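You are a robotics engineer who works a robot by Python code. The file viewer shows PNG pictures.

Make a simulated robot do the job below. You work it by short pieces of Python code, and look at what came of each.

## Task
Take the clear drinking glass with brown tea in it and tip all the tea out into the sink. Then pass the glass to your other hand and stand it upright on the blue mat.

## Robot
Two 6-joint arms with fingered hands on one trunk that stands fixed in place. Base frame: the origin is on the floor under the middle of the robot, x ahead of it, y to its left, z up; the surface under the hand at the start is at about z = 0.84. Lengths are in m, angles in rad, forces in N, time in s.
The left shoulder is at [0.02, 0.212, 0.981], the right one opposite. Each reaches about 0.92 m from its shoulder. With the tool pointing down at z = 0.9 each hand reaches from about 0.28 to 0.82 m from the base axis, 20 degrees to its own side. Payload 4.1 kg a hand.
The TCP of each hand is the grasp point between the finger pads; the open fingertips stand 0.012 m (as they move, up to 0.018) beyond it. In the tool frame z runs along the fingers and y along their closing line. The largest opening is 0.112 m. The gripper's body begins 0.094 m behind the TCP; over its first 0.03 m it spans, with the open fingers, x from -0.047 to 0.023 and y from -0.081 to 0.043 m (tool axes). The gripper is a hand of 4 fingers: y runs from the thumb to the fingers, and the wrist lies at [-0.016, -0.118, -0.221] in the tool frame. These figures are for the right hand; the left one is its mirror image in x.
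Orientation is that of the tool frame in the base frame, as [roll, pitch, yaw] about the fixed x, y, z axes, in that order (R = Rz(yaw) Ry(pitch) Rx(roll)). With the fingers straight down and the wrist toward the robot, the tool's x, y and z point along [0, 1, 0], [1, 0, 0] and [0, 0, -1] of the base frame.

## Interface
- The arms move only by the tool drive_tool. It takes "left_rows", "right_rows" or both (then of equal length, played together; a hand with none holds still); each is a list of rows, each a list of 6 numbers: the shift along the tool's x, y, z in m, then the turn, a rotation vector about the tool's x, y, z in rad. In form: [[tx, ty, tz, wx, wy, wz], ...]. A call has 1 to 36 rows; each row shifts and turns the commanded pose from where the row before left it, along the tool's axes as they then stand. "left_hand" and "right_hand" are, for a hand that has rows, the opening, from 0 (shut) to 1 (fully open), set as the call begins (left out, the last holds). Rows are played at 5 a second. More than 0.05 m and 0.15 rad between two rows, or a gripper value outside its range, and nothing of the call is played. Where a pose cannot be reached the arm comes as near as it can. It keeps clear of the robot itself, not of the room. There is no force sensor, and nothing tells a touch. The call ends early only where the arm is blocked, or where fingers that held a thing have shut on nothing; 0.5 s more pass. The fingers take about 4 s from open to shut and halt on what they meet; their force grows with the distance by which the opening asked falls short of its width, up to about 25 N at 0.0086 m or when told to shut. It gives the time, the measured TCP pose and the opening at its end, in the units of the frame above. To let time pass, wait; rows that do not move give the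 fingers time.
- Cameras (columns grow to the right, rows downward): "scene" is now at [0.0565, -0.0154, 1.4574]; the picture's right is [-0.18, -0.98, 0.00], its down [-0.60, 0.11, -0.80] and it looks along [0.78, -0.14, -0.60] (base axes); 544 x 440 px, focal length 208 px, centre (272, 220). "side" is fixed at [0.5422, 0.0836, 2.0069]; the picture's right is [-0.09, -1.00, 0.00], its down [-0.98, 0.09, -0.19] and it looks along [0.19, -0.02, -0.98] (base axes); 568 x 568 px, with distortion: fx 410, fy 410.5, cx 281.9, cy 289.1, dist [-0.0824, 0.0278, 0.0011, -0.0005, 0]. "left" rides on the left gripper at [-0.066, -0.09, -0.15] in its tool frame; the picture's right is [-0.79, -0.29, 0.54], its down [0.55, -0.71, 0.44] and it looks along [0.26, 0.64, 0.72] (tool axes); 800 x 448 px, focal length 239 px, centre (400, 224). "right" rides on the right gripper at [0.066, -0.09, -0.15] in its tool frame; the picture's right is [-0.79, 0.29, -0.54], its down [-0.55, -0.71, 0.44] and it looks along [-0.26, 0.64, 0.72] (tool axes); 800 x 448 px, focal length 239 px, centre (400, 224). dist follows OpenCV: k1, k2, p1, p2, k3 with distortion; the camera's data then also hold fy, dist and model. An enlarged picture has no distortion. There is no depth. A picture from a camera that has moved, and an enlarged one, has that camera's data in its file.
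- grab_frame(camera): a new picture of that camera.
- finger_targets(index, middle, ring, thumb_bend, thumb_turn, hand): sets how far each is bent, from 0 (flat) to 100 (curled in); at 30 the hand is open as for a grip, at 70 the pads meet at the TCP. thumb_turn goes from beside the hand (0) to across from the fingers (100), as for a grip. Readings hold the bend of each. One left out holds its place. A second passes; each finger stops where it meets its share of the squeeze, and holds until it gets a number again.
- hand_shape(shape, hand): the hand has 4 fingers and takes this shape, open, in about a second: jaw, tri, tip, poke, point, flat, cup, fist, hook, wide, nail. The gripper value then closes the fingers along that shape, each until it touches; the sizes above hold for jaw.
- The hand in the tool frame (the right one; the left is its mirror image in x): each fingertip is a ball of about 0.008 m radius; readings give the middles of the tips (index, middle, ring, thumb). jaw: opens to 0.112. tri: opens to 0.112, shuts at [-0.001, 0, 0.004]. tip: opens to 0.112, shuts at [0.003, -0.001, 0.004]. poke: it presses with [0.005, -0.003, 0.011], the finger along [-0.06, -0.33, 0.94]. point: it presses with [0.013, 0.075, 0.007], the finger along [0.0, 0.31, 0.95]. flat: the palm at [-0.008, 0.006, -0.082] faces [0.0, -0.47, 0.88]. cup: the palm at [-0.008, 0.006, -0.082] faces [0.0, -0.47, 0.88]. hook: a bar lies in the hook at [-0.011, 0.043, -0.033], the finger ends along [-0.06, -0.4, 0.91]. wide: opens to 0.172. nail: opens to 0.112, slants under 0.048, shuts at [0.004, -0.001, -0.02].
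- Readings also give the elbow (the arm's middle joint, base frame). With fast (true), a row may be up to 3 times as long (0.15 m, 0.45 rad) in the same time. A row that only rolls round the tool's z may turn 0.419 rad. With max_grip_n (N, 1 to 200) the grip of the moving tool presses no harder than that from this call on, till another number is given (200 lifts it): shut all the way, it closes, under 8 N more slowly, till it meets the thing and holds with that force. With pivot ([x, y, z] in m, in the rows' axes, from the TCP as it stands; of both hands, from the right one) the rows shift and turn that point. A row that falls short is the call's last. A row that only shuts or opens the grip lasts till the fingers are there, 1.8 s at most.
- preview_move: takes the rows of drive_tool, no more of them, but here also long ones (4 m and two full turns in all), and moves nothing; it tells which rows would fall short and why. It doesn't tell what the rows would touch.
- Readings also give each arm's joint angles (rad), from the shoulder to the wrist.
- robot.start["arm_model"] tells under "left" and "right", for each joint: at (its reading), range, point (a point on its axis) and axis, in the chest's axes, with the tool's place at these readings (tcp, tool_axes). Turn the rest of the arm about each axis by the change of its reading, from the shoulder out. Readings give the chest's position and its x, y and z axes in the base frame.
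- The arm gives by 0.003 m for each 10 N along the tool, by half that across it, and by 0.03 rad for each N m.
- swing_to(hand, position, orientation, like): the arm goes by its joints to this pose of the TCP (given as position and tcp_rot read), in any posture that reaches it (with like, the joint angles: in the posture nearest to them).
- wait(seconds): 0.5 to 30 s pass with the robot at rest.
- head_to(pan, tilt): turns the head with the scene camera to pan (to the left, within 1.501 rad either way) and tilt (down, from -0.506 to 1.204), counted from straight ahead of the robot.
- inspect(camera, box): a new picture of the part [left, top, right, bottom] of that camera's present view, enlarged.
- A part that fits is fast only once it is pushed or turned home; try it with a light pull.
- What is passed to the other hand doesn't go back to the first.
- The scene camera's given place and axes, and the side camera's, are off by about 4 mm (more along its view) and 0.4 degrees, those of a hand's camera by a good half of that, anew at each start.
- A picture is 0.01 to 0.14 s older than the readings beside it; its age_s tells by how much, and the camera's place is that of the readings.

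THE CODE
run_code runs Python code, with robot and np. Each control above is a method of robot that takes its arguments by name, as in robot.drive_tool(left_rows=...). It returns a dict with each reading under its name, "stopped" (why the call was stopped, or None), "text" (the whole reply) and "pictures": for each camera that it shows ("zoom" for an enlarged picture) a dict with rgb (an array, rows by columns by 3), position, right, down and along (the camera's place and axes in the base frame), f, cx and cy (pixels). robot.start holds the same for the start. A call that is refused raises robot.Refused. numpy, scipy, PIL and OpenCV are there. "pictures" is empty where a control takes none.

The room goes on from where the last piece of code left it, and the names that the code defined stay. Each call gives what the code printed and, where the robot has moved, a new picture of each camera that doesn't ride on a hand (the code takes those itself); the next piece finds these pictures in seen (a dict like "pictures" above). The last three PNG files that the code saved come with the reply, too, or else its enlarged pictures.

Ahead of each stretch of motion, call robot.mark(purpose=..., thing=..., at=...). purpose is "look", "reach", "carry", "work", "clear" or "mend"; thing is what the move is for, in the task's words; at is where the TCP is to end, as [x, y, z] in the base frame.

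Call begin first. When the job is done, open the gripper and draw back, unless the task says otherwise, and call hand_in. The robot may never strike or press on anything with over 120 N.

Request:
begin()

```text
The code runs in /workdir/runs/start0.
time: 0.0
left_position: [0.4432, 0.2312, 1.1375]
left_tcp_rot: [-3.141, 0.0, 1.571]
left_gripper_width: 0.1119
left_shape: jaw
left_bend: [30.0, 30.0, 30.0, 30.0, 97.0]
left_fingertips: [[-0.0118, 0.0627, 0.0044], [0.0114, 0.0638, 0.0036], [0.0337, 0.0643, 0.0], [0.0004, -0.0638, 0.0023]]
left_joint angles: [-0.456, -0.028, 0.0, 1.885, -0.703, 0.909, 0.674]
left_elbow: [0.0466, 0.3282, 1.3365]
right_position: [0.5255, -0.2261, 1.1207]
right_tcp_rot: [3.14, -0.001, 1.571]
right_gripper_width: 0.1115
right_shape: jaw
right_bend: [30.0, 30.0, 30.0, 30.0, 97.0]
right_fingertips: [[0.0124, 0.0632, 0.0049], [-0.0112, 0.0634, 0.0036], [-0.0331, 0.0641, 0.0009], [-0.0005, -0.0646, 0.0025]]
right_joint angles: [-0.365, 0.187, 0.0, 1.679, -0.679, 0.846, 0.595]
right_elbow: [0.1156, -0.3007, 1.3289]
chest position: [-0.0, -0.0003, 0.98]
chest axes: [[1.0, 0.0, 0.0], [0.0, 1.0, 0.0], [0.0, 0.0, 1.0]]
head pan, tilt: [-0.176, 0.649]
at 0 s; pictures: scene, side
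```

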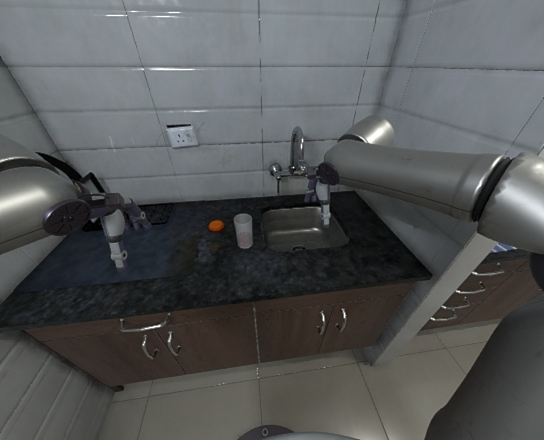

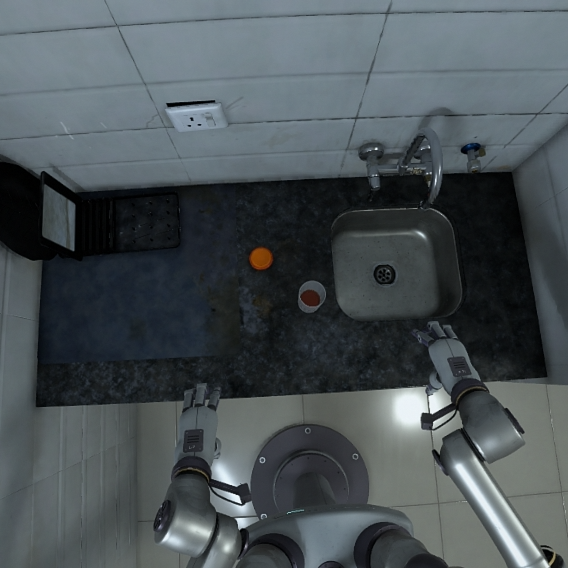

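```python
import json
print(robot.start.keys())
print(json.dumps(robot.start["arm_model"]) if isinstance(robot.start["arm_model"],dict) else robot.start["arm_model"])
for k,v in robot.start['pictures'].items():
    print(k,{a:b for a,b in v.items() if a!='rgb'})
from PIL import Image
z1=robot.inspect(camera='scene',box=[205,195,285,265])
z2=robot.inspect(camera='side',box=[265,250,355,340])
z3=robot.inspect(camera='side',box=[20,160,300,420])
for z in (z1,z2,z3):
    print(z['text']); print({a:b for a,b in z['pictures']['zoom'].items() if a!='rgb'}, z['pictures']['zoom']['rgb'].shape)
```

```text
dict_keys(['stopped', 'text', 'time', 'left_position', 'left_tcp_rot', 'left_gripper_width', 'left_shape', 'left_bend', 'left_fingertips', 'left_joint angles', 'left_elbow', 'right_position', 'right_tcp_rot', 'right_gripper_width', 'right_shape', 'right_bend', 'right_fingertips', 'right_joint angles', 'right_elbow', 'chest position', 'chest axes', 'head pan, tilt', 'pictures', 'arm_model'])
{"left": {"at": [-0.45553, -0.02862, 0.0, 1.88426, -0.70337, 0.90949, 0.6744], "range": [[-2.25147, 2.25147], [-1.46608, 2.05949], [0.0, 0.0], [0.03491, 2.56563], [-2.86234, 2.86234], [-2.00713, 2.00713], [-3.00197, 3.00197]], "point": [[0.02, 0.1566, -0.1514], [0.02, 0.2119, 0.0], [0.0171, 0.2515, 0.1044], [0.043, 0.3293, 0.3544], [0.1296, 0.2927, 0.3779], [0.3254, 0.2475, 0.3787], [0.3676, 0.2474, 0.3228]], "axis": [[0.0, 0.3429, 0.9394], [0.4399, 0.8436, -0.3079], [0.0, 0.0, 0.0], [0.4399, 0.8436, -0.3079], [-0.8619, 0.4929, 0.1192], [0.4987, 0.7812, 0.3756], [-0.6019, 0.0003, 0.7986]], "slides": [false, false, false, false, false, false, false], "tcp": [0.4436, 0.2309, 0.1573], "tool_axes": [[0.0001, 1.0, -0.0003], [1.0, -0.0001, 0.0001], [0.0001, -0.0003, -1.0]]}, "right": {"at": [-0.3639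, 0.18692, 0.0, 1.67901, -0.67893, 0.84596, 0.59498], "range": [[-2.25147, 2.25147], [-1.46608, 2.05949], [0.0, 0.0], [0.03491, 2.56563], [-2.86234, 2.86234], [-2.00713, 2.00713], [-3.00197, 3.00197]], "point": [[0.02, -0.1566, -0.1514], [0.02, -0.2119, 0.0], [0.0394, -0.2426, 0.1056], [0.118, -0.3, 0.35], [0.2082, -0.2706, 0.3699], [0.4069, -0.2423, 0.3611], [0.4491, -0.2423, 0.3052]], "axis": [[0.0, 0.3429, -0.9394], [-0.356, 0.8778, 0.3204], [0.0, 0.0, 0.0], [-0.356, 0.8778, 0.3204], [0.8941, 0.4197, -0.1564], [-0.4477, 0.8281, -0.3373], [0.6018, 0.0001, -0.7987]], "slides": [false, false, false, false, false, false, false], "tcp": [0.5251, -0.2258, 0.1398], "tool_axes": [[-0.0001, 1.0, 0.0001], [1.0, 0.0001, 0.0], [0.0, 0.0001, -1.0]]}}
scene {'position': array([ 0.0565, -0.0154,  1.4574]), 'right': array([-0.1752, -0.9845,  0.    ]), 'down': array([-0.5957,  0.106 , -0.7962]), 'along': array([ 0.7839, -0.1395, -0.605 ]), 'f': 207.6, 'cx': 272.0, 'cy': 220.0, 'age_s': 0.038}
right {'position': array([ 0.4366, -0.1596,  1.2705]), 'right': array([ 0.2865, -0.7926,  0.5384]), 'down': array([-0.7103, -0.5527, -0.4358]), 'along': array([ 0.643 , -0.2576, -0.7212]), 'f': 239.3, 'cx': 400.0, 'cy': 224.0, 'age_s': 0.021}
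left {'position': array([0.3541, 0.1644, 1.2892]), 'right': array([-0.2869, -0.7925, -0.5382]), 'down': array([-0.7098,  0.5531, -0.436 ]), 'along': array([ 0.6432,  0.257 , -0.7213]), 'f': 239.3, 'cx': 400.0, 'cy': 224.0, 'age_s': 0.02}
side {'position': array([0.5422, 0.0836, 2.0069]), 'right': array([-0.0905, -0.9959,  0.    ]), 'down': array([-0.978 ,  0.0889, -0.1889]), 'along': array([ 0.1881, -0.0171, -0.982 ]), 'f': 410.0, 'cx': 281.9, 'cy': 289.1, 'fy': 410.5, 'dist': array([-0.0824,  0.0278,  0.0011, -0.0005,  0.    ]), 'model': 'radial', 'age_s': 0.034}
6.29 times; it has an f, cx and cy of its own
{'position': array([ 0.0565, -0.0154,  1.4574]), 'right': array([-0.1752, -0.9845,  0.    ]), 'down': array([-0.5957,  0.106 , -0.7962]), 'along': array([ 0.7839, -0.1395, -0.605 ]), 'f': 1304.9, 'cx': 441.7, 'cy': 157.1, 'age_s': 0.038} (440, 544, 3)
6.29 times; it has an f, cx and cy of its own
{'position': array([0.5422, 0.0836, 2.0069]), 'right': array([-0.0905, -0.9959,  0.    ]), 'down': array([-0.978 ,  0.0889, -0.1889]), 'along': array([ 0.1881, -0.0171, -0.982 ]), 'f': 2578.5, 'cx': 106.6, 'cy': 246.6, 'age_s': 0.034} (568, 568, 3)
1.96 times; it has an f, cx and cy of its own
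{'position': array([0.5422, 0.0836, 2.0069]), 'right': array([-0.0905, -0.9959,  0.    ]), 'down': array([-0.978 ,  0.0889, -0.1889]), 'along': array([ 0.1881, -0.0171, -0.982 ]), 'f': 803.1, 'cx': 532.2, 'cy': 282.7, 'age_s': 0.034} (568, 568, 3)
at 0 s; pictures: 002_zoom.png, 003_zoom.png, 004_zoom.png
```

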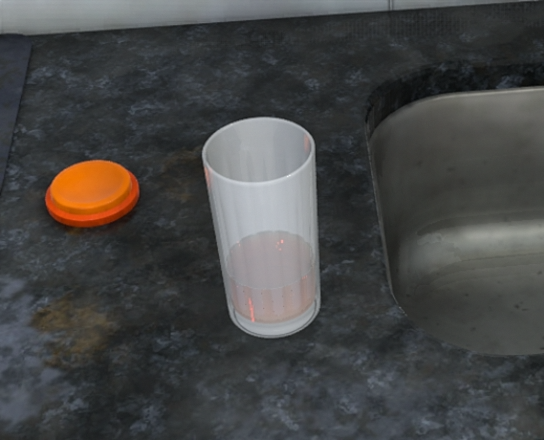

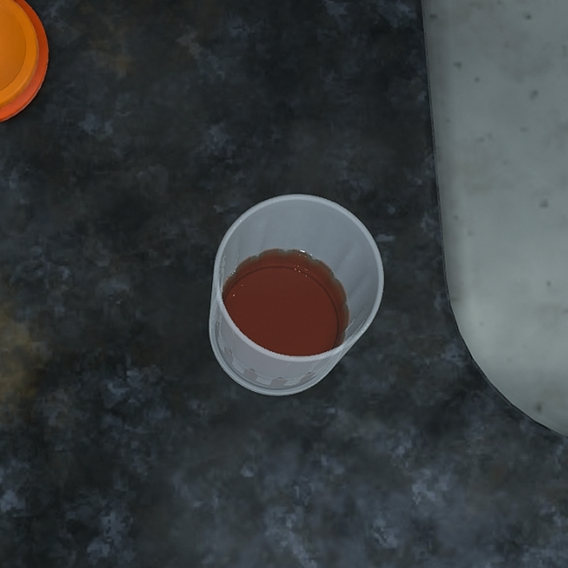

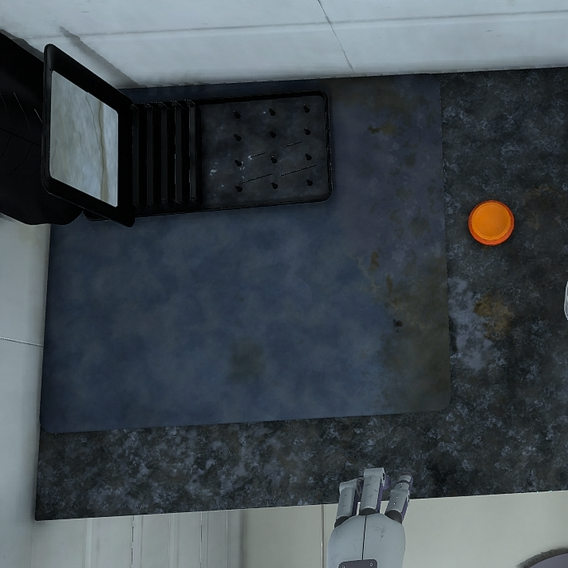

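```python
import cv2
from scipy.spatial.transform import Rotation as Rot
from scipy.optimize import least_squares
def ray(c,u,v):
    x=(u-c['cx'])/c['f']; y=(v-c['cy'])/c.get('fy',c['f'])
    if 'dist' in c:
        K=np.array([[c['f'],0,c['cx']],[0,c['fy'],c['cy']],[0,0,1]])
        x,y=cv2.undistortPoints(np.array([[[u,v]]],float),K,np.array(c['dist'],float))[0,0]
    d=np.array(c['along'])+x*np.array(c['right'])+y*np.array(c['down'])
    return np.array(c['position']),d/np.linalg.norm(d)
def onz(c,u,v,z):
    o,d=ray(c,u,v); return o+d*(z-o[2])/d[2]
def proj(c,P):
    P=np.atleast_2d(P)-c['position']
    x=P@c['right']/(P@c['along']); y=P@c['down']/(P@c['along'])
    if 'dist' in c:
        k1,k2,p1,p2,k3=c['dist']; r2=x*x+y*y; s=1+k1*r2+k2*r2*r2+k3*r2**3
        x,y=x*s+2*p1*x*y+p2*(r2+2*x*x), y*s+p1*(r2+2*y*y)+2*p2*x*y
    return np.c_[c['cx']+c['f']*x,c['cy']+c.get('fy',c['f'])*y]
def tri(*obs):
    A=np.zeros((3,3));b=np.zeros(3)
    for c,u,v in obs:
        o,d=ray(c,u,v); M=np.eye(3)-np.outer(d,d);A+=M;b+=M@o
    P=np.linalg.solve(A,b)
    return P,[np.linalg.norm(np.cross(P-ray(c,u,v)[0],ray(c,u,v)[1])) for c,u,v in obs]
Z1,Z2,Z3=[z['pictures']['zoom'] for z in (z1,z2,z3)]
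print('rim',tri((Z1,259,150),(Z2,299,277)))
print('base',tri((Z1,274,304),(Z2,278,325)))
P=tri((Z1,259,150),(Z2,299,277))[0]
print('rim dia', 169/Z2['f']*((P-Z2['position'])@Z2['along']), 113/Z1['f']*((P-Z1['position'])@Z1['along']))
S=robot.start['pictures']['side'];C=robot.start['pictures']['scene']
for n,(u,v) in dict(sinkTL=(335,213),sinkTR=(448,209),sinkBL=(338,318),sinkBR=(461,316),drain=(384,274),matBR=(240,355),matBL=(40,363),matTR=(236,184),rackBR=(180,247),edge1=(37,406),edge2=(546,377),lid=(261,258),wall=(236,182)).items():
    print(n,onz(S,u,v,0.84).round(3))
for k in ('left','right'):
    Image.fromarray(robot.start['pictures'][k]['rgb']).save(k+'.png')
z4=robot.inspect(camera='scene',box=[240,115,370,265]);Z4=z4['pictures']['zoom']
z5=robot.inspect(camera='side',box=[300,115,510,335]);Z5=z5['pictures']['zoom']
a=np.zeros((568,544+568,3),np.uint8);a[:440,:544]=Z4['rgb'];a[:,544:]=Z5['rgb'];Image.fromarray(a).save('sink.png')
```

```text
rim (array([ 0.72233252, -0.01469303,  0.96425159]), [np.float64(0.0025628324978759207), np.float64(0.0025628324978759593)])
base (array([ 0.72392274, -0.01439447,  0.83000173]), [np.float64(0.0019639355689772798), np.float64(0.001963935568977294)])
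rim dia 0.06943809073020722 0.07102678947451112
sinkTL [ 0.984 -0.118  0.84 ]
sinkTR [ 0.969 -0.467  0.84 ]
sinkBL [ 0.667 -0.089  0.84 ]
sinkBR [ 0.64  -0.448  0.84 ]
drain [ 0.784 -0.239  0.84 ]
matBR [0.588 0.198 0.84 ]
matBL [0.614 0.776 0.84 ]
matTR [1.105 0.174 0.84 ]
rackBR [0.92  0.354 0.84 ]
edge1 [0.494 0.784 0.84 ]
edge2 [ 0.441 -0.671  0.84 ]
lid [0.864 0.116 0.84 ]
wall [1.112 0.173 0.84 ]
at 0 s; pictures: left.png, right.png, sink.png
```

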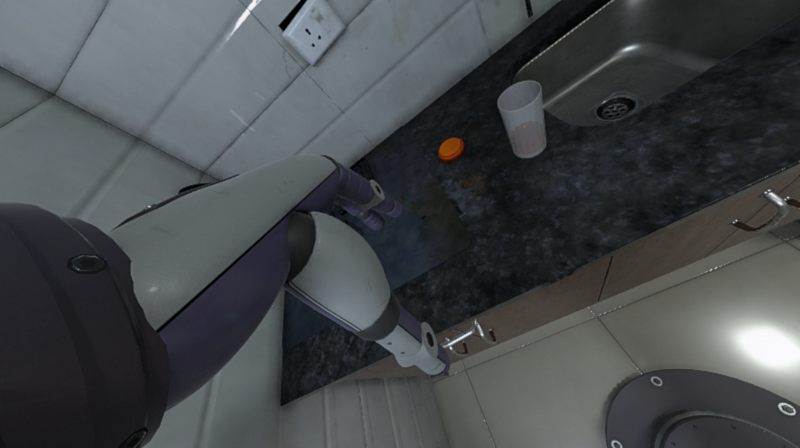

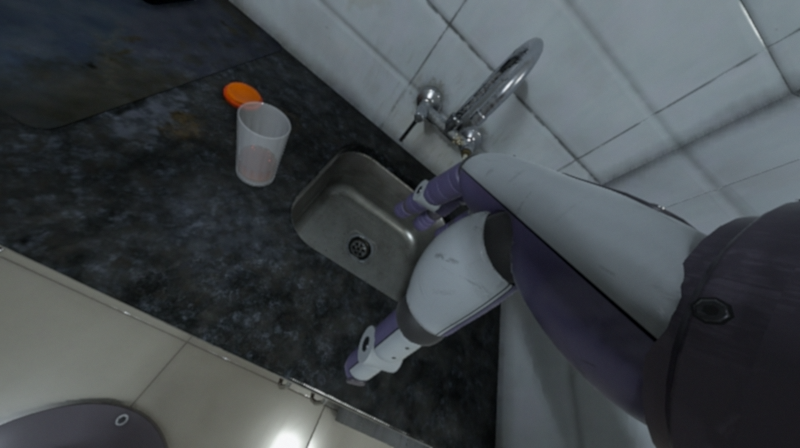

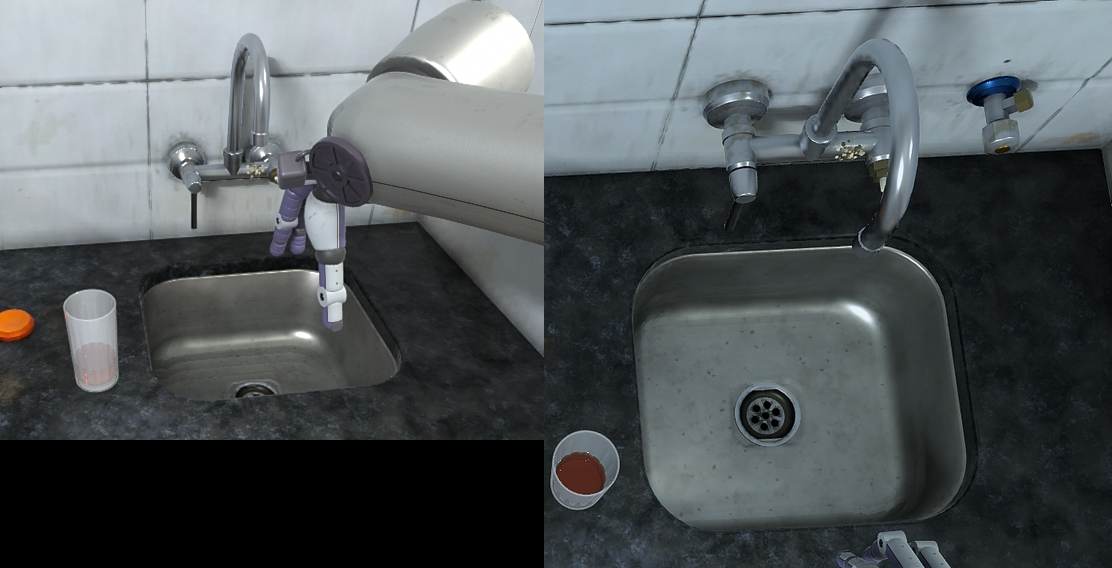

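```python
ZL=robot.inspect(camera='left',box=[450,70,600,170])['pictures']['zoom']
ZR=robot.inspect(camera='right',box=[190,85,340,195])['pictures']['zoom']
ZR2=robot.inspect(camera='right',box=[380,20,580,170])['pictures']['zoom']
print('spout',tri((Z4,260,143),(Z5,868-544,241)), tri((Z4,250,38),(Z5,880-544,50)))
```

```text
spout (array([ 0.88260831, -0.286169  ,  1.10747853]), [np.float64(0.003153762517525612), np.float64(0.003153762517525562)]) (array([ 1.00858684, -0.28764664,  1.22045657]), [np.float64(0.012999484975456816), np.float64(0.012999484975456829)])
at 0 s; pictures: 007_zoom.png, 008_zoom.png, 009_zoom.png
```

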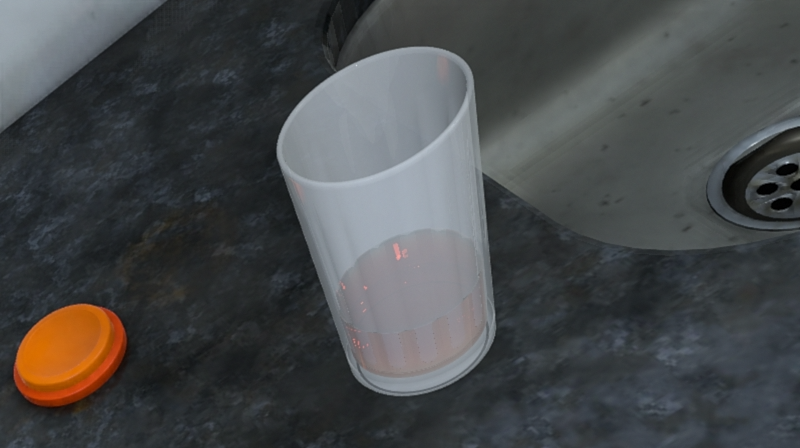

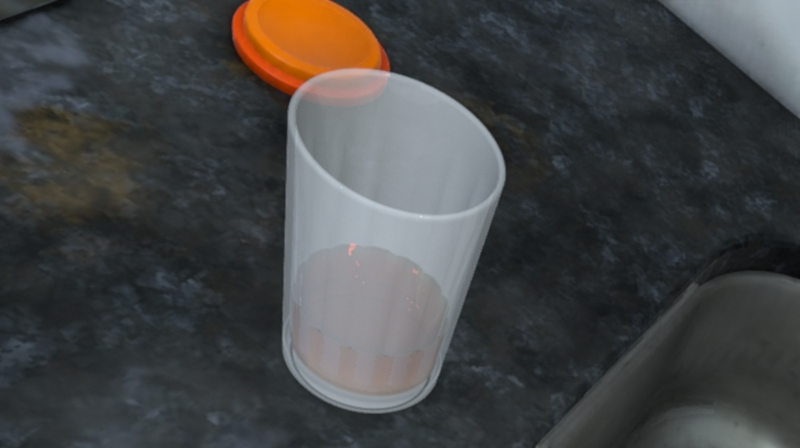

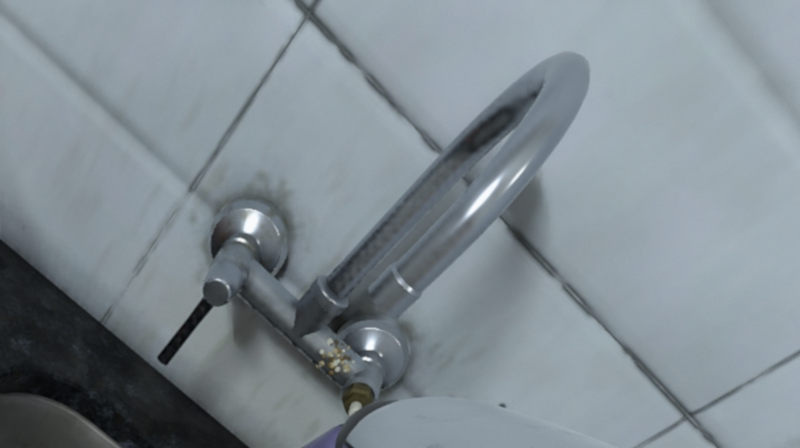

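```python
def circ(c,r,n=360):
    t=np.linspace(0,2*np.pi,n);return np.c_[c[0]+r*np.cos(t),c[1]+r*np.sin(t),np.full(n,c[2])]
def fitc(obs,x0):
    def res(x):
        out=[]
        for cam,pts in obs:
            q=proj(cam,circ(x[:3],x[3],2000))
            for p in pts:
                out.append(np.min(np.linalg.norm(q-p,axis=1))/cam['f']*np.linalg.norm(x[:3]-cam['position'])*1000)
        return out
    r=least_squares(res,x0,diff_step=1e-4,x_scale=0.01);return r.x,np.round(r.fun,1)
rim=[(ZL,[(277,150),(330,187),(474,85),(425,46),(420,155),(330,76)]),(ZR,[(288,112),(355,68),(505,175),(430,220),(340,187),(450,97)]),(Z1,[(202,155),(316,145),(262,117),(255,185)]),(Z2,[(214,277),(384,277),(299,194),(299,361)])]
base=[(ZL,[(410,396),(360,380),(494,335),(460,379)]),(ZR,[(283,350),(370,413),(432,392),(315,394)]),(Z1,[(272,338),(232,320),(319,312)]),(Z2,[(209,325),(280,395),(232,376)])]
print(fitc(rim,[.722,-.015,.964,.035])); print(fitc(rim[:2],[.722,-.015,.964,.035]))
print(fitc(base,[.722,-.015,.835,.03]));print(fitc(base[:2],[.722,-.015,.835,.03]))
print('lid',tri((ZL,66,346),(Z1,90,186),(Z3,491,221)))
print('drain',tri((robot.start['pictures']['left'],616,107),(robot.start['pictures']['right'],359,248),(S,384,274)))
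print('matcorner',tri((robot.start['pictures']['left'],470,243),(robot.start['pictures']['right'],38,127),(Z3,447,406)))
print('spout',tri((Z4,260,143),(Z5,868-544,241),(ZR2,385,305)))
print('lever',tri((Z4,194,227),(Z5,729-544,228),(ZR2,164,361)))
```

```text
(array([ 0.7156653 , -0.0120903 ,  0.97770967,  0.03482121]), array([0.7, 2.7, 0.6, 2.2, 2.9, 2.1, 3.7, 1. , 4.5, 0.9, 0.4, 1.3, 3.6,
       6.8, 5.6, 6.7, 1.4, 1.7, 3.5, 4.4]))
(array([ 0.7116366 , -0.01129432,  0.98200158,  0.03387785]), array([0.9, 0.3, 1.1, 0.8, 1.5, 1.6, 0.5, 1.2, 0.7, 1.7, 0.9, 1.4]))
(array([ 0.71538063, -0.01200661,  0.84529848,  0.03020236]), array([3.8, 2.6, 1.1, 3.6, 4.7, 1.7, 2.9, 0.3, 6.8, 0. , 8.3, 3.2, 3.9,
       1.6]))
(array([ 0.71157489, -0.01122792,  0.85359445,  0.03017548]), array([0.6, 0.6, 2.1, 1.1, 1.1, 1.3, 0.9, 1.1]))
lid (array([0.86321571, 0.11202476, 0.8478599 ]), [np.float64(0.004587834779133505), np.float64(0.003861429137338516), np.float64(0.00411405817096773)])
drain (array([ 0.81501305, -0.28970116,  0.66106553]), [np.float64(0.005282228006713943), np.float64(0.006727961526960343), np.float64(0.005577222717516492)])
matcorner (array([0.59384308, 0.19933257, 0.85161621]), [np.float64(0.0021421716217959372), np.float64(0.003808756952184684), np.float64(0.0028816668991149793)])
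spout (array([ 0.88069235, -0.28175454,  1.11126185]), [np.float64(0.006674726260877473), np.float64(0.000815843249962012), np.float64(0.005990681598607011)])
lever (array([ 0.98206572, -0.20676108,  0.92109937]), [np.float64(0.007131200585371558), np.float64(0.0020437161815994474), np.float64(0.005189561979609924)])
at 0 s; pictures: none, as the robot has not moved
```

```python
AM=robot.start['arm_model']
def fk(h,q,allp=False):
    m=AM[h];R=np.eye(3);t=np.zeros(3);pts=[];axs=[]
    for i in range(7):
        a=np.array(m['axis'][i]);p=np.array(m['point'][i])
        pts.append(R@p+t+[0,0,.98]);axs.append(R@a)
        if i==2: continue
        Ri=Rot.from_rotvec(a/np.linalg.norm(a)*(q[i]-m['at'][i])).as_matrix()
        t=t+R@(p-Ri@p);R=R@Ri
    P=R@np.array(m['tcp'])+t+[0,0,.98];RR=R@np.array(m['tool_axes']).T
    return (P,RR,np.array(pts),np.array(axs)) if allp else (P,RR)
IDX=[0,1,3,4,5,6]
def ik(h,P,R,q0):
    rg=np.array(AM[h]['range'])[IDX]
    def f(x):
        q=np.zeros(7);q[IDX]=x;p,r=fk(h,q)
        return np.r_[p-P,0.3*Rot.from_matrix(r@R.T).as_rotvec()]
    r=least_squares(f,np.clip(np.array(q0)[IDX],rg[:,0]+1e-4,rg[:,1]-1e-4),bounds=(rg[:,0],rg[:,1]))
    q=np.zeros(7);q[IDX]=r.x;return q,np.linalg.norm(r.fun)
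def ikall(h,P,R,n=30):
    rg=np.array(AM[h]['range']);out=[];rs=np.random.RandomState(0)
    for i in range(n):
        q,e=ik(h,P,R,rg[:,0]+rs.rand(7)*(rg[:,1]-rg[:,0]))
        if e<1e-3 and not any(np.abs(q-o).max()<.05 for o in out): out.append(q)
    return out
def side(h,head,pitch):
    a,p=np.radians([head,pitch])
    z=np.array([np.cos(a)*np.cos(p),np.sin(a)*np.cos(p),-np.sin(p)])
    y=np.array([np.sin(a),-np.cos(a),0])*(1 if h=='right' else -1)
    return np.c_[np.cross(y,z),y,z]
np.set_printoptions(precision=3,suppress=True,linewidth=160)
for hd in (30,45,60,75):
  for pt in (10,20):
    for q in ikall('right',np.array([.714,-.012,.905]),side('right',hd,pt),16):
        o=fk('right',q,True);print(hd,pt,q,'elb',o[2][3],'wr',o[2][5])
a=robot.inspect(camera='side',box=[390,305,560,495]);b=robot.inspect(camera='side',box=[110,370,290,568]);c=robot.inspect(camera='scene',box=[20,160,180,290])
Z6,Z7,Z8=[z['pictures']['zoom'] for z in (a,b,c)]
```

```text
30 10 [-0.452  1.097  0.     1.58   0.702 -1.115  0.822] elb [ 0.333 -0.117  1.161] wr [ 0.464 -0.02   0.927]
30 10 [-0.229  1.078  0.     1.835 -2.726  1.274 -2.117] elb [ 0.356 -0.188  1.142] wr [ 0.464 -0.02   0.927]
30 20 [-0.459  1.031  0.     1.527  0.887 -0.945  0.55 ] elb [ 0.323 -0.126  1.182] wr [ 0.47  -0.016  0.965]
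30 20 [-0.268  1.007  0.     1.844 -2.584  1.111 -2.296] elb [ 0.342 -0.187  1.168] wr [ 0.47  -0.017  0.965]
45 10 [-0.348  1.033  0.     1.714  0.316 -1.017  0.991] elb [ 0.338 -0.158  1.169] wr [ 0.474 -0.085  0.927]
45 20 [-0.37   0.967  0.     1.658  0.495 -0.801  0.742] elb [ 0.325 -0.163  1.191] wr [ 0.479 -0.079  0.965]
60 10 [ 0.022  1.01   0.     1.617  2.679  0.831 -1.781] elb [ 0.354 -0.276  1.135] wr [ 0.501 -0.144  0.927]
60 10 [-0.223  1.     0.     1.756 -0.125 -0.923  1.18 ] elb [ 0.345 -0.201  1.166] wr [ 0.501 -0.144  0.927]
60 20 [-0.26   0.936  0.     1.715  0.007 -0.695  0.999] elb [ 0.33  -0.2    1.188] wr [ 0.505 -0.138  0.965]
60 20 [-0.013  0.942  0.     1.626  2.758  0.636 -1.917] elb [ 0.342 -0.273  1.16 ] wr [ 0.505 -0.138  0.965]
75 10 [ 0.06   1.037  0.     1.33   2.059  0.696 -1.253] elb [ 0.358 -0.285  1.122] wr [ 0.543 -0.195  0.927]
75 10 [-0.093  1.01   0.     1.692 -0.632 -0.852  1.443] elb [ 0.353 -0.24   1.148] wr [ 0.543 -0.195  0.927]
75 20 [ 0.009  0.972  0.     1.319  1.932  0.499 -1.193] elb [ 0.348 -0.276  1.148] wr [ 0.545 -0.188  0.965]
75 20 [-0.133  0.946  0.     1.685 -0.588 -0.647  1.349] elb [ 0.34  -0.236  1.171] wr [ 0.545 -0.188  0.965]
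at 0 s; pictures: 010_zoom.png, 011_zoom.png, 012_zoom.png
```

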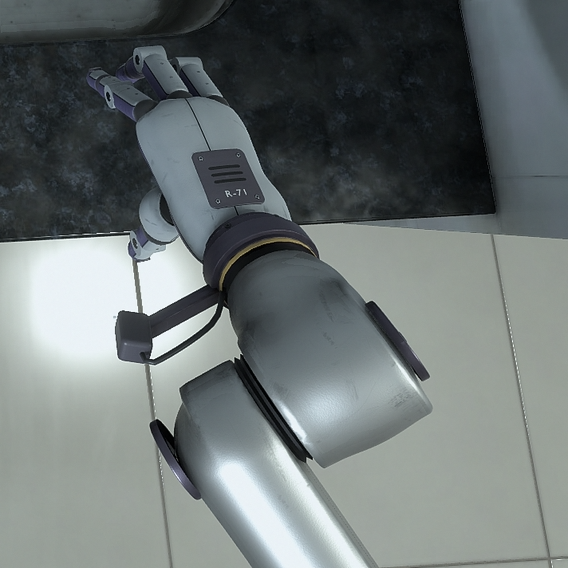

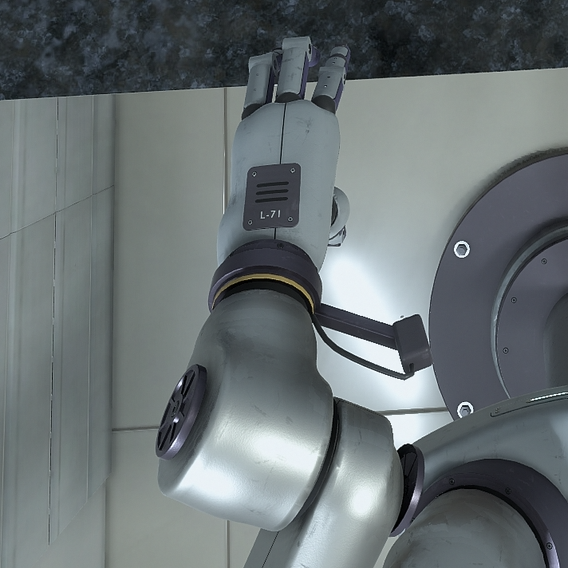

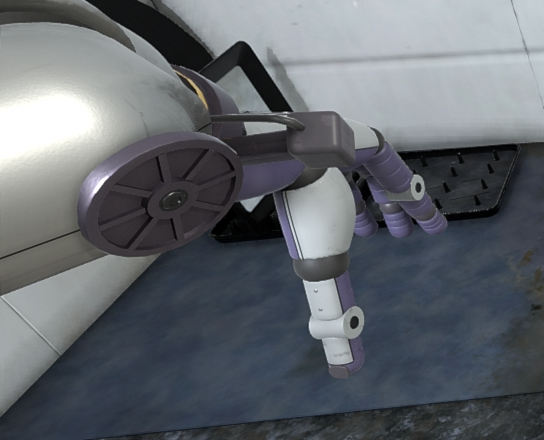

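```python
G=np.array([.714,-.012,.843])
Rg=side('right',57,15);Pg=G+[0,0,.055]
Ppre=Pg-0.11*Rg[:,2]+[0,0,.012]
q0=np.array(robot.start['right_joint angles']);ql0=np.array(robot.start['left_joint angles'])
qg,e=ik('right',Pg,Rg,[-.26,.94,0,1.7,0,-.7,1.]);qpre,e2=ik('right',Ppre,Rg,qg);print(qg,e,qpre,e2,Ppre)
for s in np.linspace(0,1,9):
    o=fk('right',q0+(qpre-q0)*s,True);print(round(s,2),o[0],'z',o[1][:,2],'wr',o[2][5])
A7=np.array([0,.6018,.7987])
print('pour')
for hd in (40,50,57):
  q=qg
  for ph in (0,45,90,130):
    R=side('right',hd,15)@Rot.from_rotvec(-A7*np.radians(ph)).as_matrix()
    q,e=ik('right',np.array([.77,-.31,.94]),R,q);o=fk('right',q,True)
    ax=R@Rg.T@[0,0,1]
    print(hd,ph,q,round(e,4),'wr',o[2][5],'cam',o[0]+R@[.066,-.09,-.15],'axis',ax)
print('handover')
for H in ([.62,0,.95],[.66,0.02,.93],[.68,0.05,.92]):
  H=np.array(H)
  for hr,hl in ((65,-65),(70,-60),(60,-70)):
    qr,e=ik('right',H+[0,0,.055],side('right',hr,15),qg)
    print(H,hr,hl,'R',qr,round(e,4),fk('right',qr,True)[2][5])
    for q in ikall('left',H+[0,0,.11],side('left',hl,30),10): print('    L',q,fk('left',q,True)[2][5])
print('place')
for hl in (-65,-50,-35):
    for q in ikall('left',np.array([.71,.38,.955]),side('left',hl,30),10): print(hl,'    L',q,fk('left',q,True)[2][5])
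```

```text
[-0.261  0.983  0.     1.739  0.024 -0.843  1.054] 1.3549831577248418e-09 [-0.131  0.736  0.     2.061 -0.133 -0.92   1.111] 1.146264328921093e-10 [ 0.656 -0.101  0.938]
0.0 [ 0.525 -0.225  1.12 ] z [ 0.  0. -1.] wr [ 0.407 -0.242  1.341]
0.12 [ 0.555 -0.18   1.086] z [ 0.037  0.163 -0.986] wr [ 0.429 -0.233  1.297]
0.25 [ 0.58  -0.14   1.056] z [ 0.071  0.329 -0.942] wr [ 0.446 -0.227  1.25 ]
0.38 [ 0.6   -0.108  1.03 ] z [ 0.109  0.485 -0.868] wr [ 0.458 -0.222  1.203]
0.5 [ 0.617 -0.085  1.008] z [ 0.16   0.622 -0.767] wr [ 0.464 -0.219  1.156]
0.62 [ 0.632 -0.073  0.989] z [ 0.228  0.728 -0.647] wr [ 0.465 -0.218  1.109]
0.75 [ 0.644 -0.072  0.971] z [ 0.315  0.796 -0.517] wr [ 0.461 -0.218  1.064]
0.88 [ 0.652 -0.082  0.955] z [ 0.416  0.824 -0.385] wr [ 0.452 -0.218  1.021]
1.0 [ 0.656 -0.101  0.938] z [ 0.526  0.81  -0.259] wr [ 0.438 -0.22   0.98 ]
pour
40 0 [ 0.149  0.822  0.     1.579 -0.183 -0.629  1.179] 0.0 wr [ 0.527 -0.36   0.981] cam [ 0.614 -0.323  1.043] axis [0. 0. 1.]
40 45 [ 0.117  0.783  0.     1.541 -0.147 -0.549  0.377] 0.0 wr [ 0.533 -0.355  1.013] cam [ 0.609 -0.273  1.028] axis [-0.084  0.689  0.72 ]
40 90 [ 0.057  0.764  0.     1.523 -0.035 -0.509 -0.491] 0.0 wr [ 0.536 -0.328  1.031] cam [ 0.599 -0.248  0.983] axis [-0.237  0.971  0.043]
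40 130 [ 0.007  0.774  0.     1.537  0.062 -0.533 -1.263] 0.0 wr [ 0.535 -0.3    1.028] cam [ 0.59  -0.259  0.939] axis [-0.359  0.737 -0.573]
50 0 [ 0.236  0.84   0.     1.549 -0.62  -0.628  1.48 ] 0.0 wr [ 0.539 -0.401  0.981] cam [ 0.619 -0.35   1.043] axis [-0.  0.  1.]
50 45 [ 0.205  0.8    0.     1.528 -0.624 -0.565  0.726] 0.0 wr [ 0.545 -0.395  1.013] cam [ 0.605 -0.301  1.028] axis [-0.202  0.664  0.72 ]
50 90 [ 0.143  0.766  0.     1.552 -0.528 -0.532 -0.122] 0.0 wr [ 0.543 -0.369  1.031] cam [ 0.591 -0.279  0.983] axis [-0.402  0.915  0.043]
50 130 [ 0.09   0.759  0.     1.599 -0.406 -0.55  -0.92 ] 0.0 wr [ 0.537 -0.341  1.028] cam [ 0.584 -0.291  0.939] axis [-0.481  0.664 -0.573]
57 0 [ 0.3    0.871  0.     1.483 -0.938 -0.655  1.708] 0.0 wr [ 0.552 -0.429  0.981] cam [ 0.625 -0.368  1.043] axis [0. 0. 1.]
57 45 [ 0.27   0.83   0.     1.47  -0.961 -0.607  0.975] 0.0 wr [ 0.557 -0.422  1.013] cam [ 0.606 -0.322  1.028] axis [-0.282  0.635  0.72 ]
57 90 [ 0.211  0.784  0.     1.525 -0.871 -0.578  0.128] 0.0 wr [ 0.552 -0.396  1.031] cam [ 0.588 -0.301  0.983] axis [-0.51   0.859  0.043]
57 130 [ 0.16   0.762  0.     1.601 -0.737 -0.589 -0.687] 0.0 wr [ 0.542 -0.369  1.028] cam [ 0.583 -0.314  0.939] axis [-0.559  0.6   -0.573]
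handover
[0.62 0.   0.95] 65 -65 R [-0.358  0.636  0.     2.065 -0.028 -0.776  1.092] 0.0 [ 0.421 -0.148  1.046]
    L [-0.388  0.491  0.     1.672  1.1   -0.135 -0.16 ] [0.428 0.131 1.156]
[0.62 0.   0.95] 70 -60 R [-0.307  0.634  0.     2.063 -0.216 -0.753  1.192] 0.0 [ 0.434 -0.164  1.046]
    L [-0.425  0.491  0.     1.692  1.163 -0.25  -0.166] [0.418 0.114 1.156]
[0.62 0.   0.95] 60 -70 R [-0.406  0.642  0.     2.058  0.149 -0.807  1.002] 0.0 [ 0.409 -0.13   1.046]
    L [-0.403  0.494  0.     1.727  0.546 -0.109  0.367] [0.441 0.148 1.156]
[0.66 0.02 0.93] 65 -65 R [-0.351  0.757  0.     1.902 -0.038 -0.735  1.098] 0.0 [ 0.461 -0.128  1.026]
    L [-0.337  0.576  0.     1.597  0.797 -0.106  0.115] [0.468 0.151 1.136]
[0.66 0.02 0.93] 70 -60 R [-0.305  0.757  0.     1.901 -0.228 -0.715  1.206] 0.0 [ 0.474 -0.144  1.026]
    L [-0.348  0.574  0.     1.592  1.069 -0.185 -0.114] [0.458 0.134 1.136]
[0.66 0.02 0.93] 60 -70 R [-0.396  0.763  0.     1.894  0.14  -0.763  1.   ] 0.0 [ 0.449 -0.11   1.026]
    L [-0.264  0.587  0.     1.509  1.106  0.068 -0.268] [0.481 0.167 1.136]
    L [-0.338  0.576  0.     1.726  0.007 -0.176  0.869] [0.481 0.168 1.136]
[0.68 0.05 0.92] 65 -65 R [-0.386  0.841  0.     1.781  0.011 -0.697  1.074] 0.0 [ 0.481 -0.098  1.016]
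    L [-0.21   0.605  0.     1.481  1.241  0.036 -0.395] [0.488 0.181 1.126]
    L [-0.295  0.598  0.     1.65   0.259 -0.155  0.632] [0.488 0.181 1.126]
[0.68 0.05 0.92] 70 -60 R [-0.343  0.841  0.     1.784 -0.182 -0.678  1.189] 0.0 [ 0.494 -0.114  1.016]
    L [-0.288  0.597  0.     1.561  0.905 -0.139  0.018] [0.478 0.164 1.126]
[0.68 0.05 0.92] 60 -70 R [-0.427  0.847  0.     1.769  0.191 -0.725  0.968] 0.0 [ 0.469 -0.08   1.016]
    L [-0.194  0.619  0.     1.446  1.072  0.138 -0.268] [0.501 0.197 1.126]
    L [-0.255  0.599  0.     1.738 -0.322 -0.221  1.147] [0.501 0.198 1.126]
place
-65     L [ 0.413  0.778  0.     0.989  0.975  0.697 -0.354] [0.518 0.511 1.051]
-65     L [ 0.482  0.729  0.     1.465 -1.628 -0.617  2.082] [0.518 0.511 1.051]
-50     L [ 0.375  0.665  0.     1.259  1.261  0.353 -0.553] [0.491 0.457 1.051]
-50     L [ 0.331  0.631  0.     1.678 -0.836 -0.404  1.504] [0.491 0.457 1.051]
-35     L [ 0.188  0.607  0.     1.634  0.166 -0.325  0.727] [0.478 0.398 1.051]
at 0 s; pictures: none, as the robot has not moved
```

```python
def rpy(R): return Rot.from_matrix(R).as_euler('xyz').tolist()
def pose(r,h): return np.array(r[h+'_position']),Rot.from_euler('xyz',r[h+'_tcp_rot']).as_matrix()
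tips=np.array(robot.start['right_fingertips'])
Ppre=Pg-0.12*Rg[:,2]+[0,0,.008]
qpre,_=ik('right',Ppre,Rg,qpre)
md=9
for s in np.linspace(0,1,41):
    P,R=fk('right',q0+(qpre-q0)*s);T=P+tips@R.T
    md=min(md,np.min(np.linalg.norm(T[:,:2]-G[:2],axis=1))-.035-.008)
print('min clearance',md)
assert md>.03
robot.mark(purpose='reach',thing='clear drinking glass with brown tea',at=Pg.tolist())
r=robot.swing_to(hand='right',position=Ppre.tolist(),orientation=rpy(Rg),like=qpre.tolist())
print(r['text'])
f=robot.grab_frame(camera='right');F1=f['pictures']['right'];Image.fromarray(F1['rgb']).save('r.png')
pp=proj(F1,np.r_[circ(G,.035),circ(G+[0,0,.131],.035)]);print(pp.min(0),pp.max(0))
lo=np.maximum(pp.min(0)-20,0);hi=np.minimum(pp.max(0)+20,[800,448])
ZA=robot.inspect(camera='right',box=[int(lo[0]),int(lo[1]),int(hi[0]),int(hi[1])])['pictures']['zoom'];Image.fromarray(ZA['rgb']).save('za.png')
```

```text
min clearance 0.03007860968924047
time: 2.8
left_position: [0.4432, 0.2312, 1.1375]
left_tcp_rot: [-3.141, 0.0, 1.571]
left_gripper_width: 0.1119
left_shape: jaw
left_bend: [30.0, 30.0, 30.0, 30.0, 97.0]
left_fingertips: [[-0.0118, 0.0627, 0.0044], [0.0114, 0.0638, 0.0036], [0.0337, 0.0643, 0.0], [0.0004, -0.0638, 0.0023]]
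left_joint angles: [-0.456, -0.028, 0.0, 1.885, -0.703, 0.909, 0.674]
left_elbow: [0.0466, 0.3282, 1.3365]
right_position: [0.6514, -0.1096, 0.9369]
right_tcp_rot: [-3.116, -1.309, 0.969]
right_gripper_width: 0.1121
right_shape: jaw
right_bend: [30.0, 30.0, 30.0, 30.0, 97.0]
right_fingertips: [[0.0124, 0.0632, 0.0049], [-0.0112, 0.0634, 0.0036], [-0.0331, 0.0641, 0.0009], [-0.0005, -0.0646, 0.0025]]
right_joint angles: [-0.113, 0.726, 0.0, 2.087, -0.15, -0.935, 1.119]
right_elbow: [0.2908, -0.2681, 1.2292]
chest position: [-0.0, -0.0003, 0.98]
chest axes: [[1.0, 0.0, 0.0], [0.0, 1.0, 0.0], [0.0, 0.0, 1.0]]
head pan, tilt: [-0.176, 0.649]
[262.995 242.489] [398.555 359.861]
at 3 s; pictures: scene, side, r.png, za.png
```

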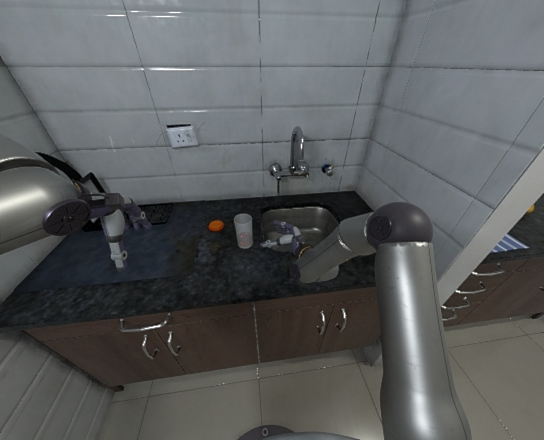

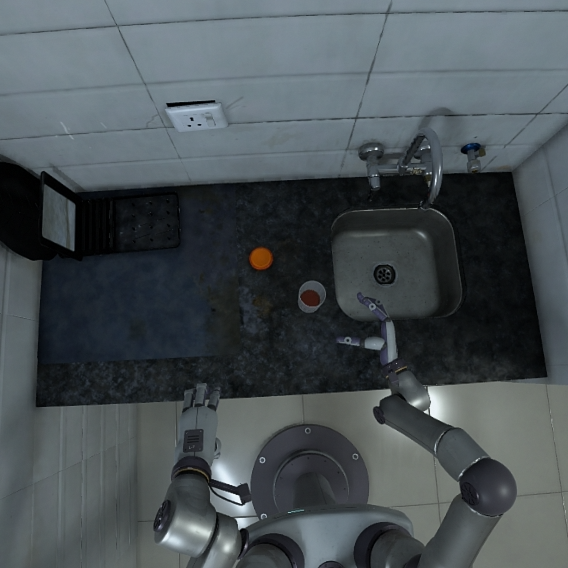

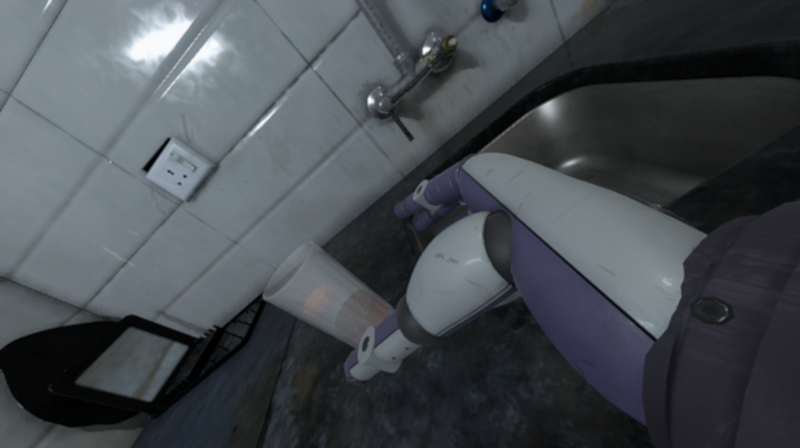

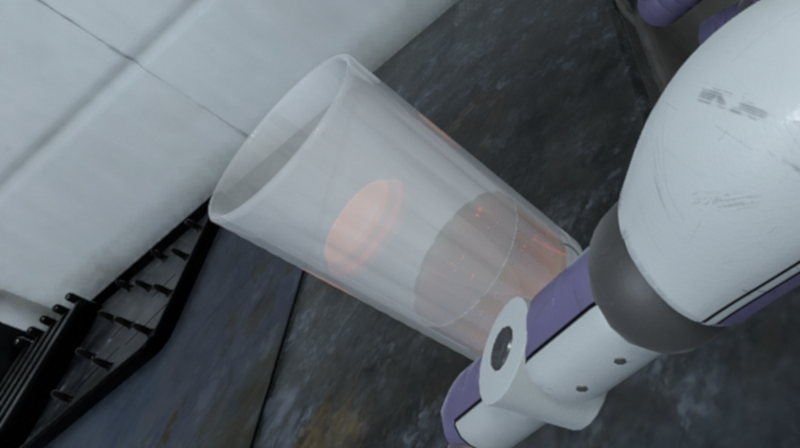

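```python
def overlay(cam,curves,name):
    im=np.ascontiguousarray(cam['rgb'].copy())
    for c in curves:
        for p in proj(cam,c): cv2.circle(im,(int(round(p[0])),int(round(p[1]))),1 if len(c)>10 else 3,(0,255,0),-1)
    Image.fromarray(im).save(name)
rimA=(ZA,[(209,214),(343,54),(232,160),(285,94),(280,178),(335,108)])
print(fitc([rimA],[.714,-.012,.975,.035]))
# bundle with camera errors
def pert(c,d):
    M=np.c_[c['right'],c['down'],c['along']];M2=M@Rot.from_rotvec(d[3:]).as_matrix()
    o=dict(c);o['position']=c['position']+M@d[:3];o['right'],o['down'],o['along']=M2.T;return o
def cres(cam,pts,c,rad):
    q=proj(cam,circ(c,rad,720));out=[]
    for p in pts:
        d=np.linalg.norm(q[:-1]-p,axis=1);i=d.argmin();t=q[(i+1)%719]-q[i-1 if i else 718];t/=np.linalg.norm(t)
        v=np.array(p)-q[i];out.append((t[0]*v[1]-t[1]*v[0])/2.0)
    return out
ids=[0,1,2,3]
def res(x):
    D=x[6:].reshape(4,6);out=[]
    for k,(cam,pts) in zip(ids+[1],rim+[rimA]): out+=cres(pert(cam,D[k]),pts,[x[0],x[1],x[2]],x[3])
    for k,(cam,pts) in zip(ids,base): out+=cres(pert(cam,D[k]),pts,[x[0],x[1],x[4]],x[5])
    for k in ids:
        s=.6 if k<2 else 1
        out+=list(D[k]/(s*np.array([.003,.003,.005,.005,.005,.005])))
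    return np.array(out)
sol=least_squares(res,np.r_[.714,-.012,.975,.035,.843,.03,np.zeros(24)],x_scale=.003);print(sol.x[:6].round(4).tolist(),np.abs(sol.fun).max());D=sol.x[6:].reshape(4,6);print(D*1000)
print(np.sqrt(np.diag(np.linalg.inv(sol.jac.T@sol.jac)))[:6]*1000)
x=sol.x
overlay(pert(ZA,D[1]),[circ([x[0],x[1],x[2]],x[3],60),circ([x[0],x[1],x[4]],x[5],60)],'o.png')
ZS=robot.inspect(camera='side',box=[285,265,415,395])['pictures']['zoom']
P,R=pose(r,'right')
overlay(pert(ZS,D[3]),[P+tips@R.T,circ([x[0],x[1],x[2]],x[3],40)],'o2.png')
ZC=robot.inspect(camera='scene',box=[222,195,322,275])['pictures']['zoom']
overlay(pert(ZC,D[2]),[P+tips@R.T,circ([x[0],x[1],x[2]],x[3],40)],'o3.png')
```

```text
(array([ 0.714, -0.014,  0.976,  0.035]), array([0.4, 0.4, 0.6, 0.8, 0.4, 0.2]))
[0.7184, -0.0116, 0.9724, 0.0347, 0.8409, 0.0309] 1.3814882254375704
[[ 0.017  2.487  1.921 -3.604 -0.29   1.61 ]
 [ 0.235  0.687  3.434 -2.363  2.646  0.038]
 [-2.339 -1.036  2.12   3.06  -4.644 -0.189]
 [-0.175  0.596  0.22  -1.526  0.729 -0.104]]
[2.487 1.011 1.332 0.256 2.258 0.485]
at 3 s; pictures: o.png, o2.png, o3.png
```

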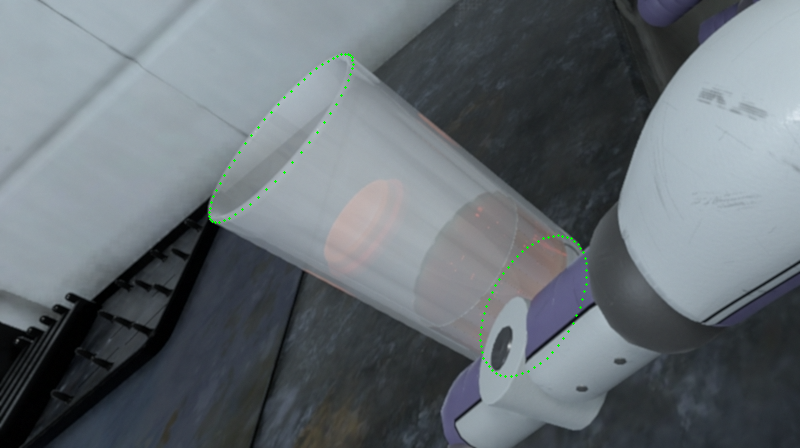

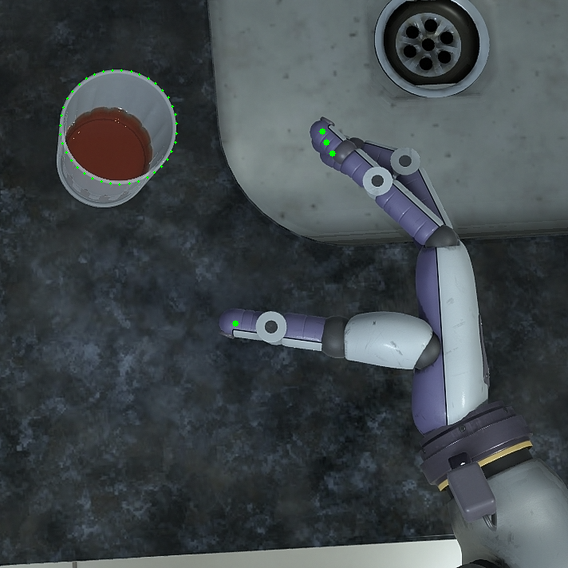

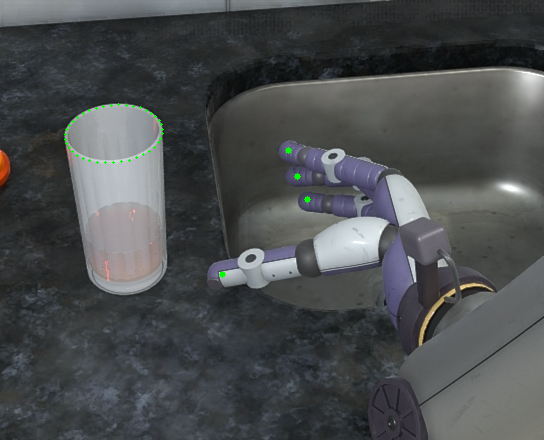

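```python
from scipy.spatial.transform import Slerp
G=np.array([.718,-.0125,.841]);HG=.1315
cmd={'right':(Ppre.copy(),Rg.copy()),'left':pose(r,'left')}
def mkrows(start,poses):
    P,R=start;rows=[]
    for p,Rr in poses:
        rows.append(np.r_[R.T@(p-P),Rot.from_matrix(R.T@Rr).as_rotvec()].tolist());P,R=p,Rr
    return rows
def sm(s): s=np.clip(s,0,1);return s*s*(3-2*s)
def line(a,b,n,f=sm):
    w=Rot.from_matrix(a[1].T@b[1]).as_rotvec()
    return [(a[0]+(b[0]-a[0])*f(s),a[1]@Rot.from_rotvec(w*f(s)).as_matrix()) for s in np.arange(1,n+1)/n]
def rep(r,hs=('right',)):
    print('t',r['time'],'stopped',r['stopped'])
    for h in hs:
        P,R=pose(r,h);print(h,P,'err mm',(P-cmd[h][0])*1000,'rot',Rot.from_matrix(R@cmd[h][1].T).as_rotvec(),'w',r[h+'_gripper_width'],r[h+'_bend'],r[h+'_fingertips'],r[h+'_joint angles'])
def go(right=None,left=None,**kw):
    a={}
    if right: a['right_rows']=mkrows(cmd['right'],right)
    if left: a['left_rows']=mkrows(cmd['left'],left)
    r=robot.drive_tool(**a,**kw);hs=[]
    for h,p in (('right',right),('left',left)):
        if p: cmd[h]=p[-1];hs.append(h)
    rep(r,hs)
    if r['stopped']: print(r['text'])
    return r
Pg=G+[0,0,.056]
r=go(right=line(cmd['right'],(Pg,Rg),8))
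P,R=pose(r,'right')
assert r['stopped'] is None and np.linalg.norm(P-Pg)<.003
ZS=robot.inspect(camera='side',box=[270,255,370,355])['pictures']['zoom'];Image.fromarray(ZS['rgb']).save('a.png')
r=go(right=[cmd['right']]*3,right_hand=0.0,max_grip_n=20)
print(r['text'])
ZS=robot.inspect(camera='side',box=[270,255,370,355])['pictures']['zoom'];Image.fromarray(ZS['rgb']).save('b.png')
ZC=robot.inspect(camera='scene',box=[210,195,310,275])['pictures']['zoom'];Image.fromarray(ZC['rgb']).save('c.png')
```

```text
t 4.7 stopped None
right [ 0.718 -0.012  0.896] err mm [ 0.2  0.4 -1.1] rot [ 0.002  0.005 -0.002] w 0.1121 [30.0, 30.0, 30.0, 30.0, 97.0] [[0.0124, 0.0632, 0.0049], [-0.0112, 0.0634, 0.0036], [-0.0331, 0.0641, 0.0009], [-0.0005, -0.0646, 0.0025]] [-0.257, 0.991, 0.0, 1.723, 0.021, -0.833, 1.058]
t 7.5 stopped None
right [ 0.718 -0.012  0.896] err mm [ 0.3  0.3 -1.1] rot [ 0.002  0.005 -0.002] w 0.0561 [51.0, 50.0, 52.0, 50.0, 100.0] [[0.0098, 0.0354, 0.0041], [-0.0114, 0.0362, 0.0043], [-0.0319, 0.0336, 0.0002], [0.0014, -0.0381, 0.0026]] [-0.257, 0.991, 0.0, 1.723, 0.021, -0.833, 1.058]
time: 7.5
left_position: [0.4432, 0.2312, 1.1375]
left_tcp_rot: [-3.141, 0.0, 1.571]
left_gripper_width: 0.1119
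left_shape: jaw
left_bend: [30.0, 30.0, 30.0, 30.0, 97.0]
left_fingertips: [[-0.0118, 0.0627, 0.0044], [0.0114, 0.0638, 0.0036], [0.0337, 0.0643, 0.0], [0.0004, -0.0638, 0.0023]]
left_joint angles: [-0.456, -0.028, 0.0, 1.885, -0.703, 0.909, 0.674]
left_elbow: [0.0466, 0.3282, 1.3365]
right_position: [0.7183, -0.0122, 0.8959]
right_tcp_rot: [-3.123, -1.308, 0.975]
right_gripper_width: 0.0561
right_shape: jaw
right_bend: [51.0, 50.0, 52.0, 50.0, 100.0]
right_fingertips: [[0.0098, 0.0354, 0.0041], [-0.0114, 0.0362, 0.0043], [-0.0319, 0.0336, 0.0002], [0.0014, -0.0381, 0.0026]]
right_joint angles: [-0.257, 0.991, 0.0, 1.723, 0.021, -0.833, 1.058]
right_elbow: [0.3416, -0.1904, 1.1715]
right joints allow a turn about the tool's z of: [0.524, -2.443]
chest position: [-0.0, -0.0003, 0.98]
chest axes: [[1.0, 0.0, 0.0], [0.0, 1.0, 0.0], [0.0, 0.0, 1.0]]
head pan, tilt: [-0.176, 0.649]
at 8 s; pictures: scene, side, a.png, b.png, c.png
```

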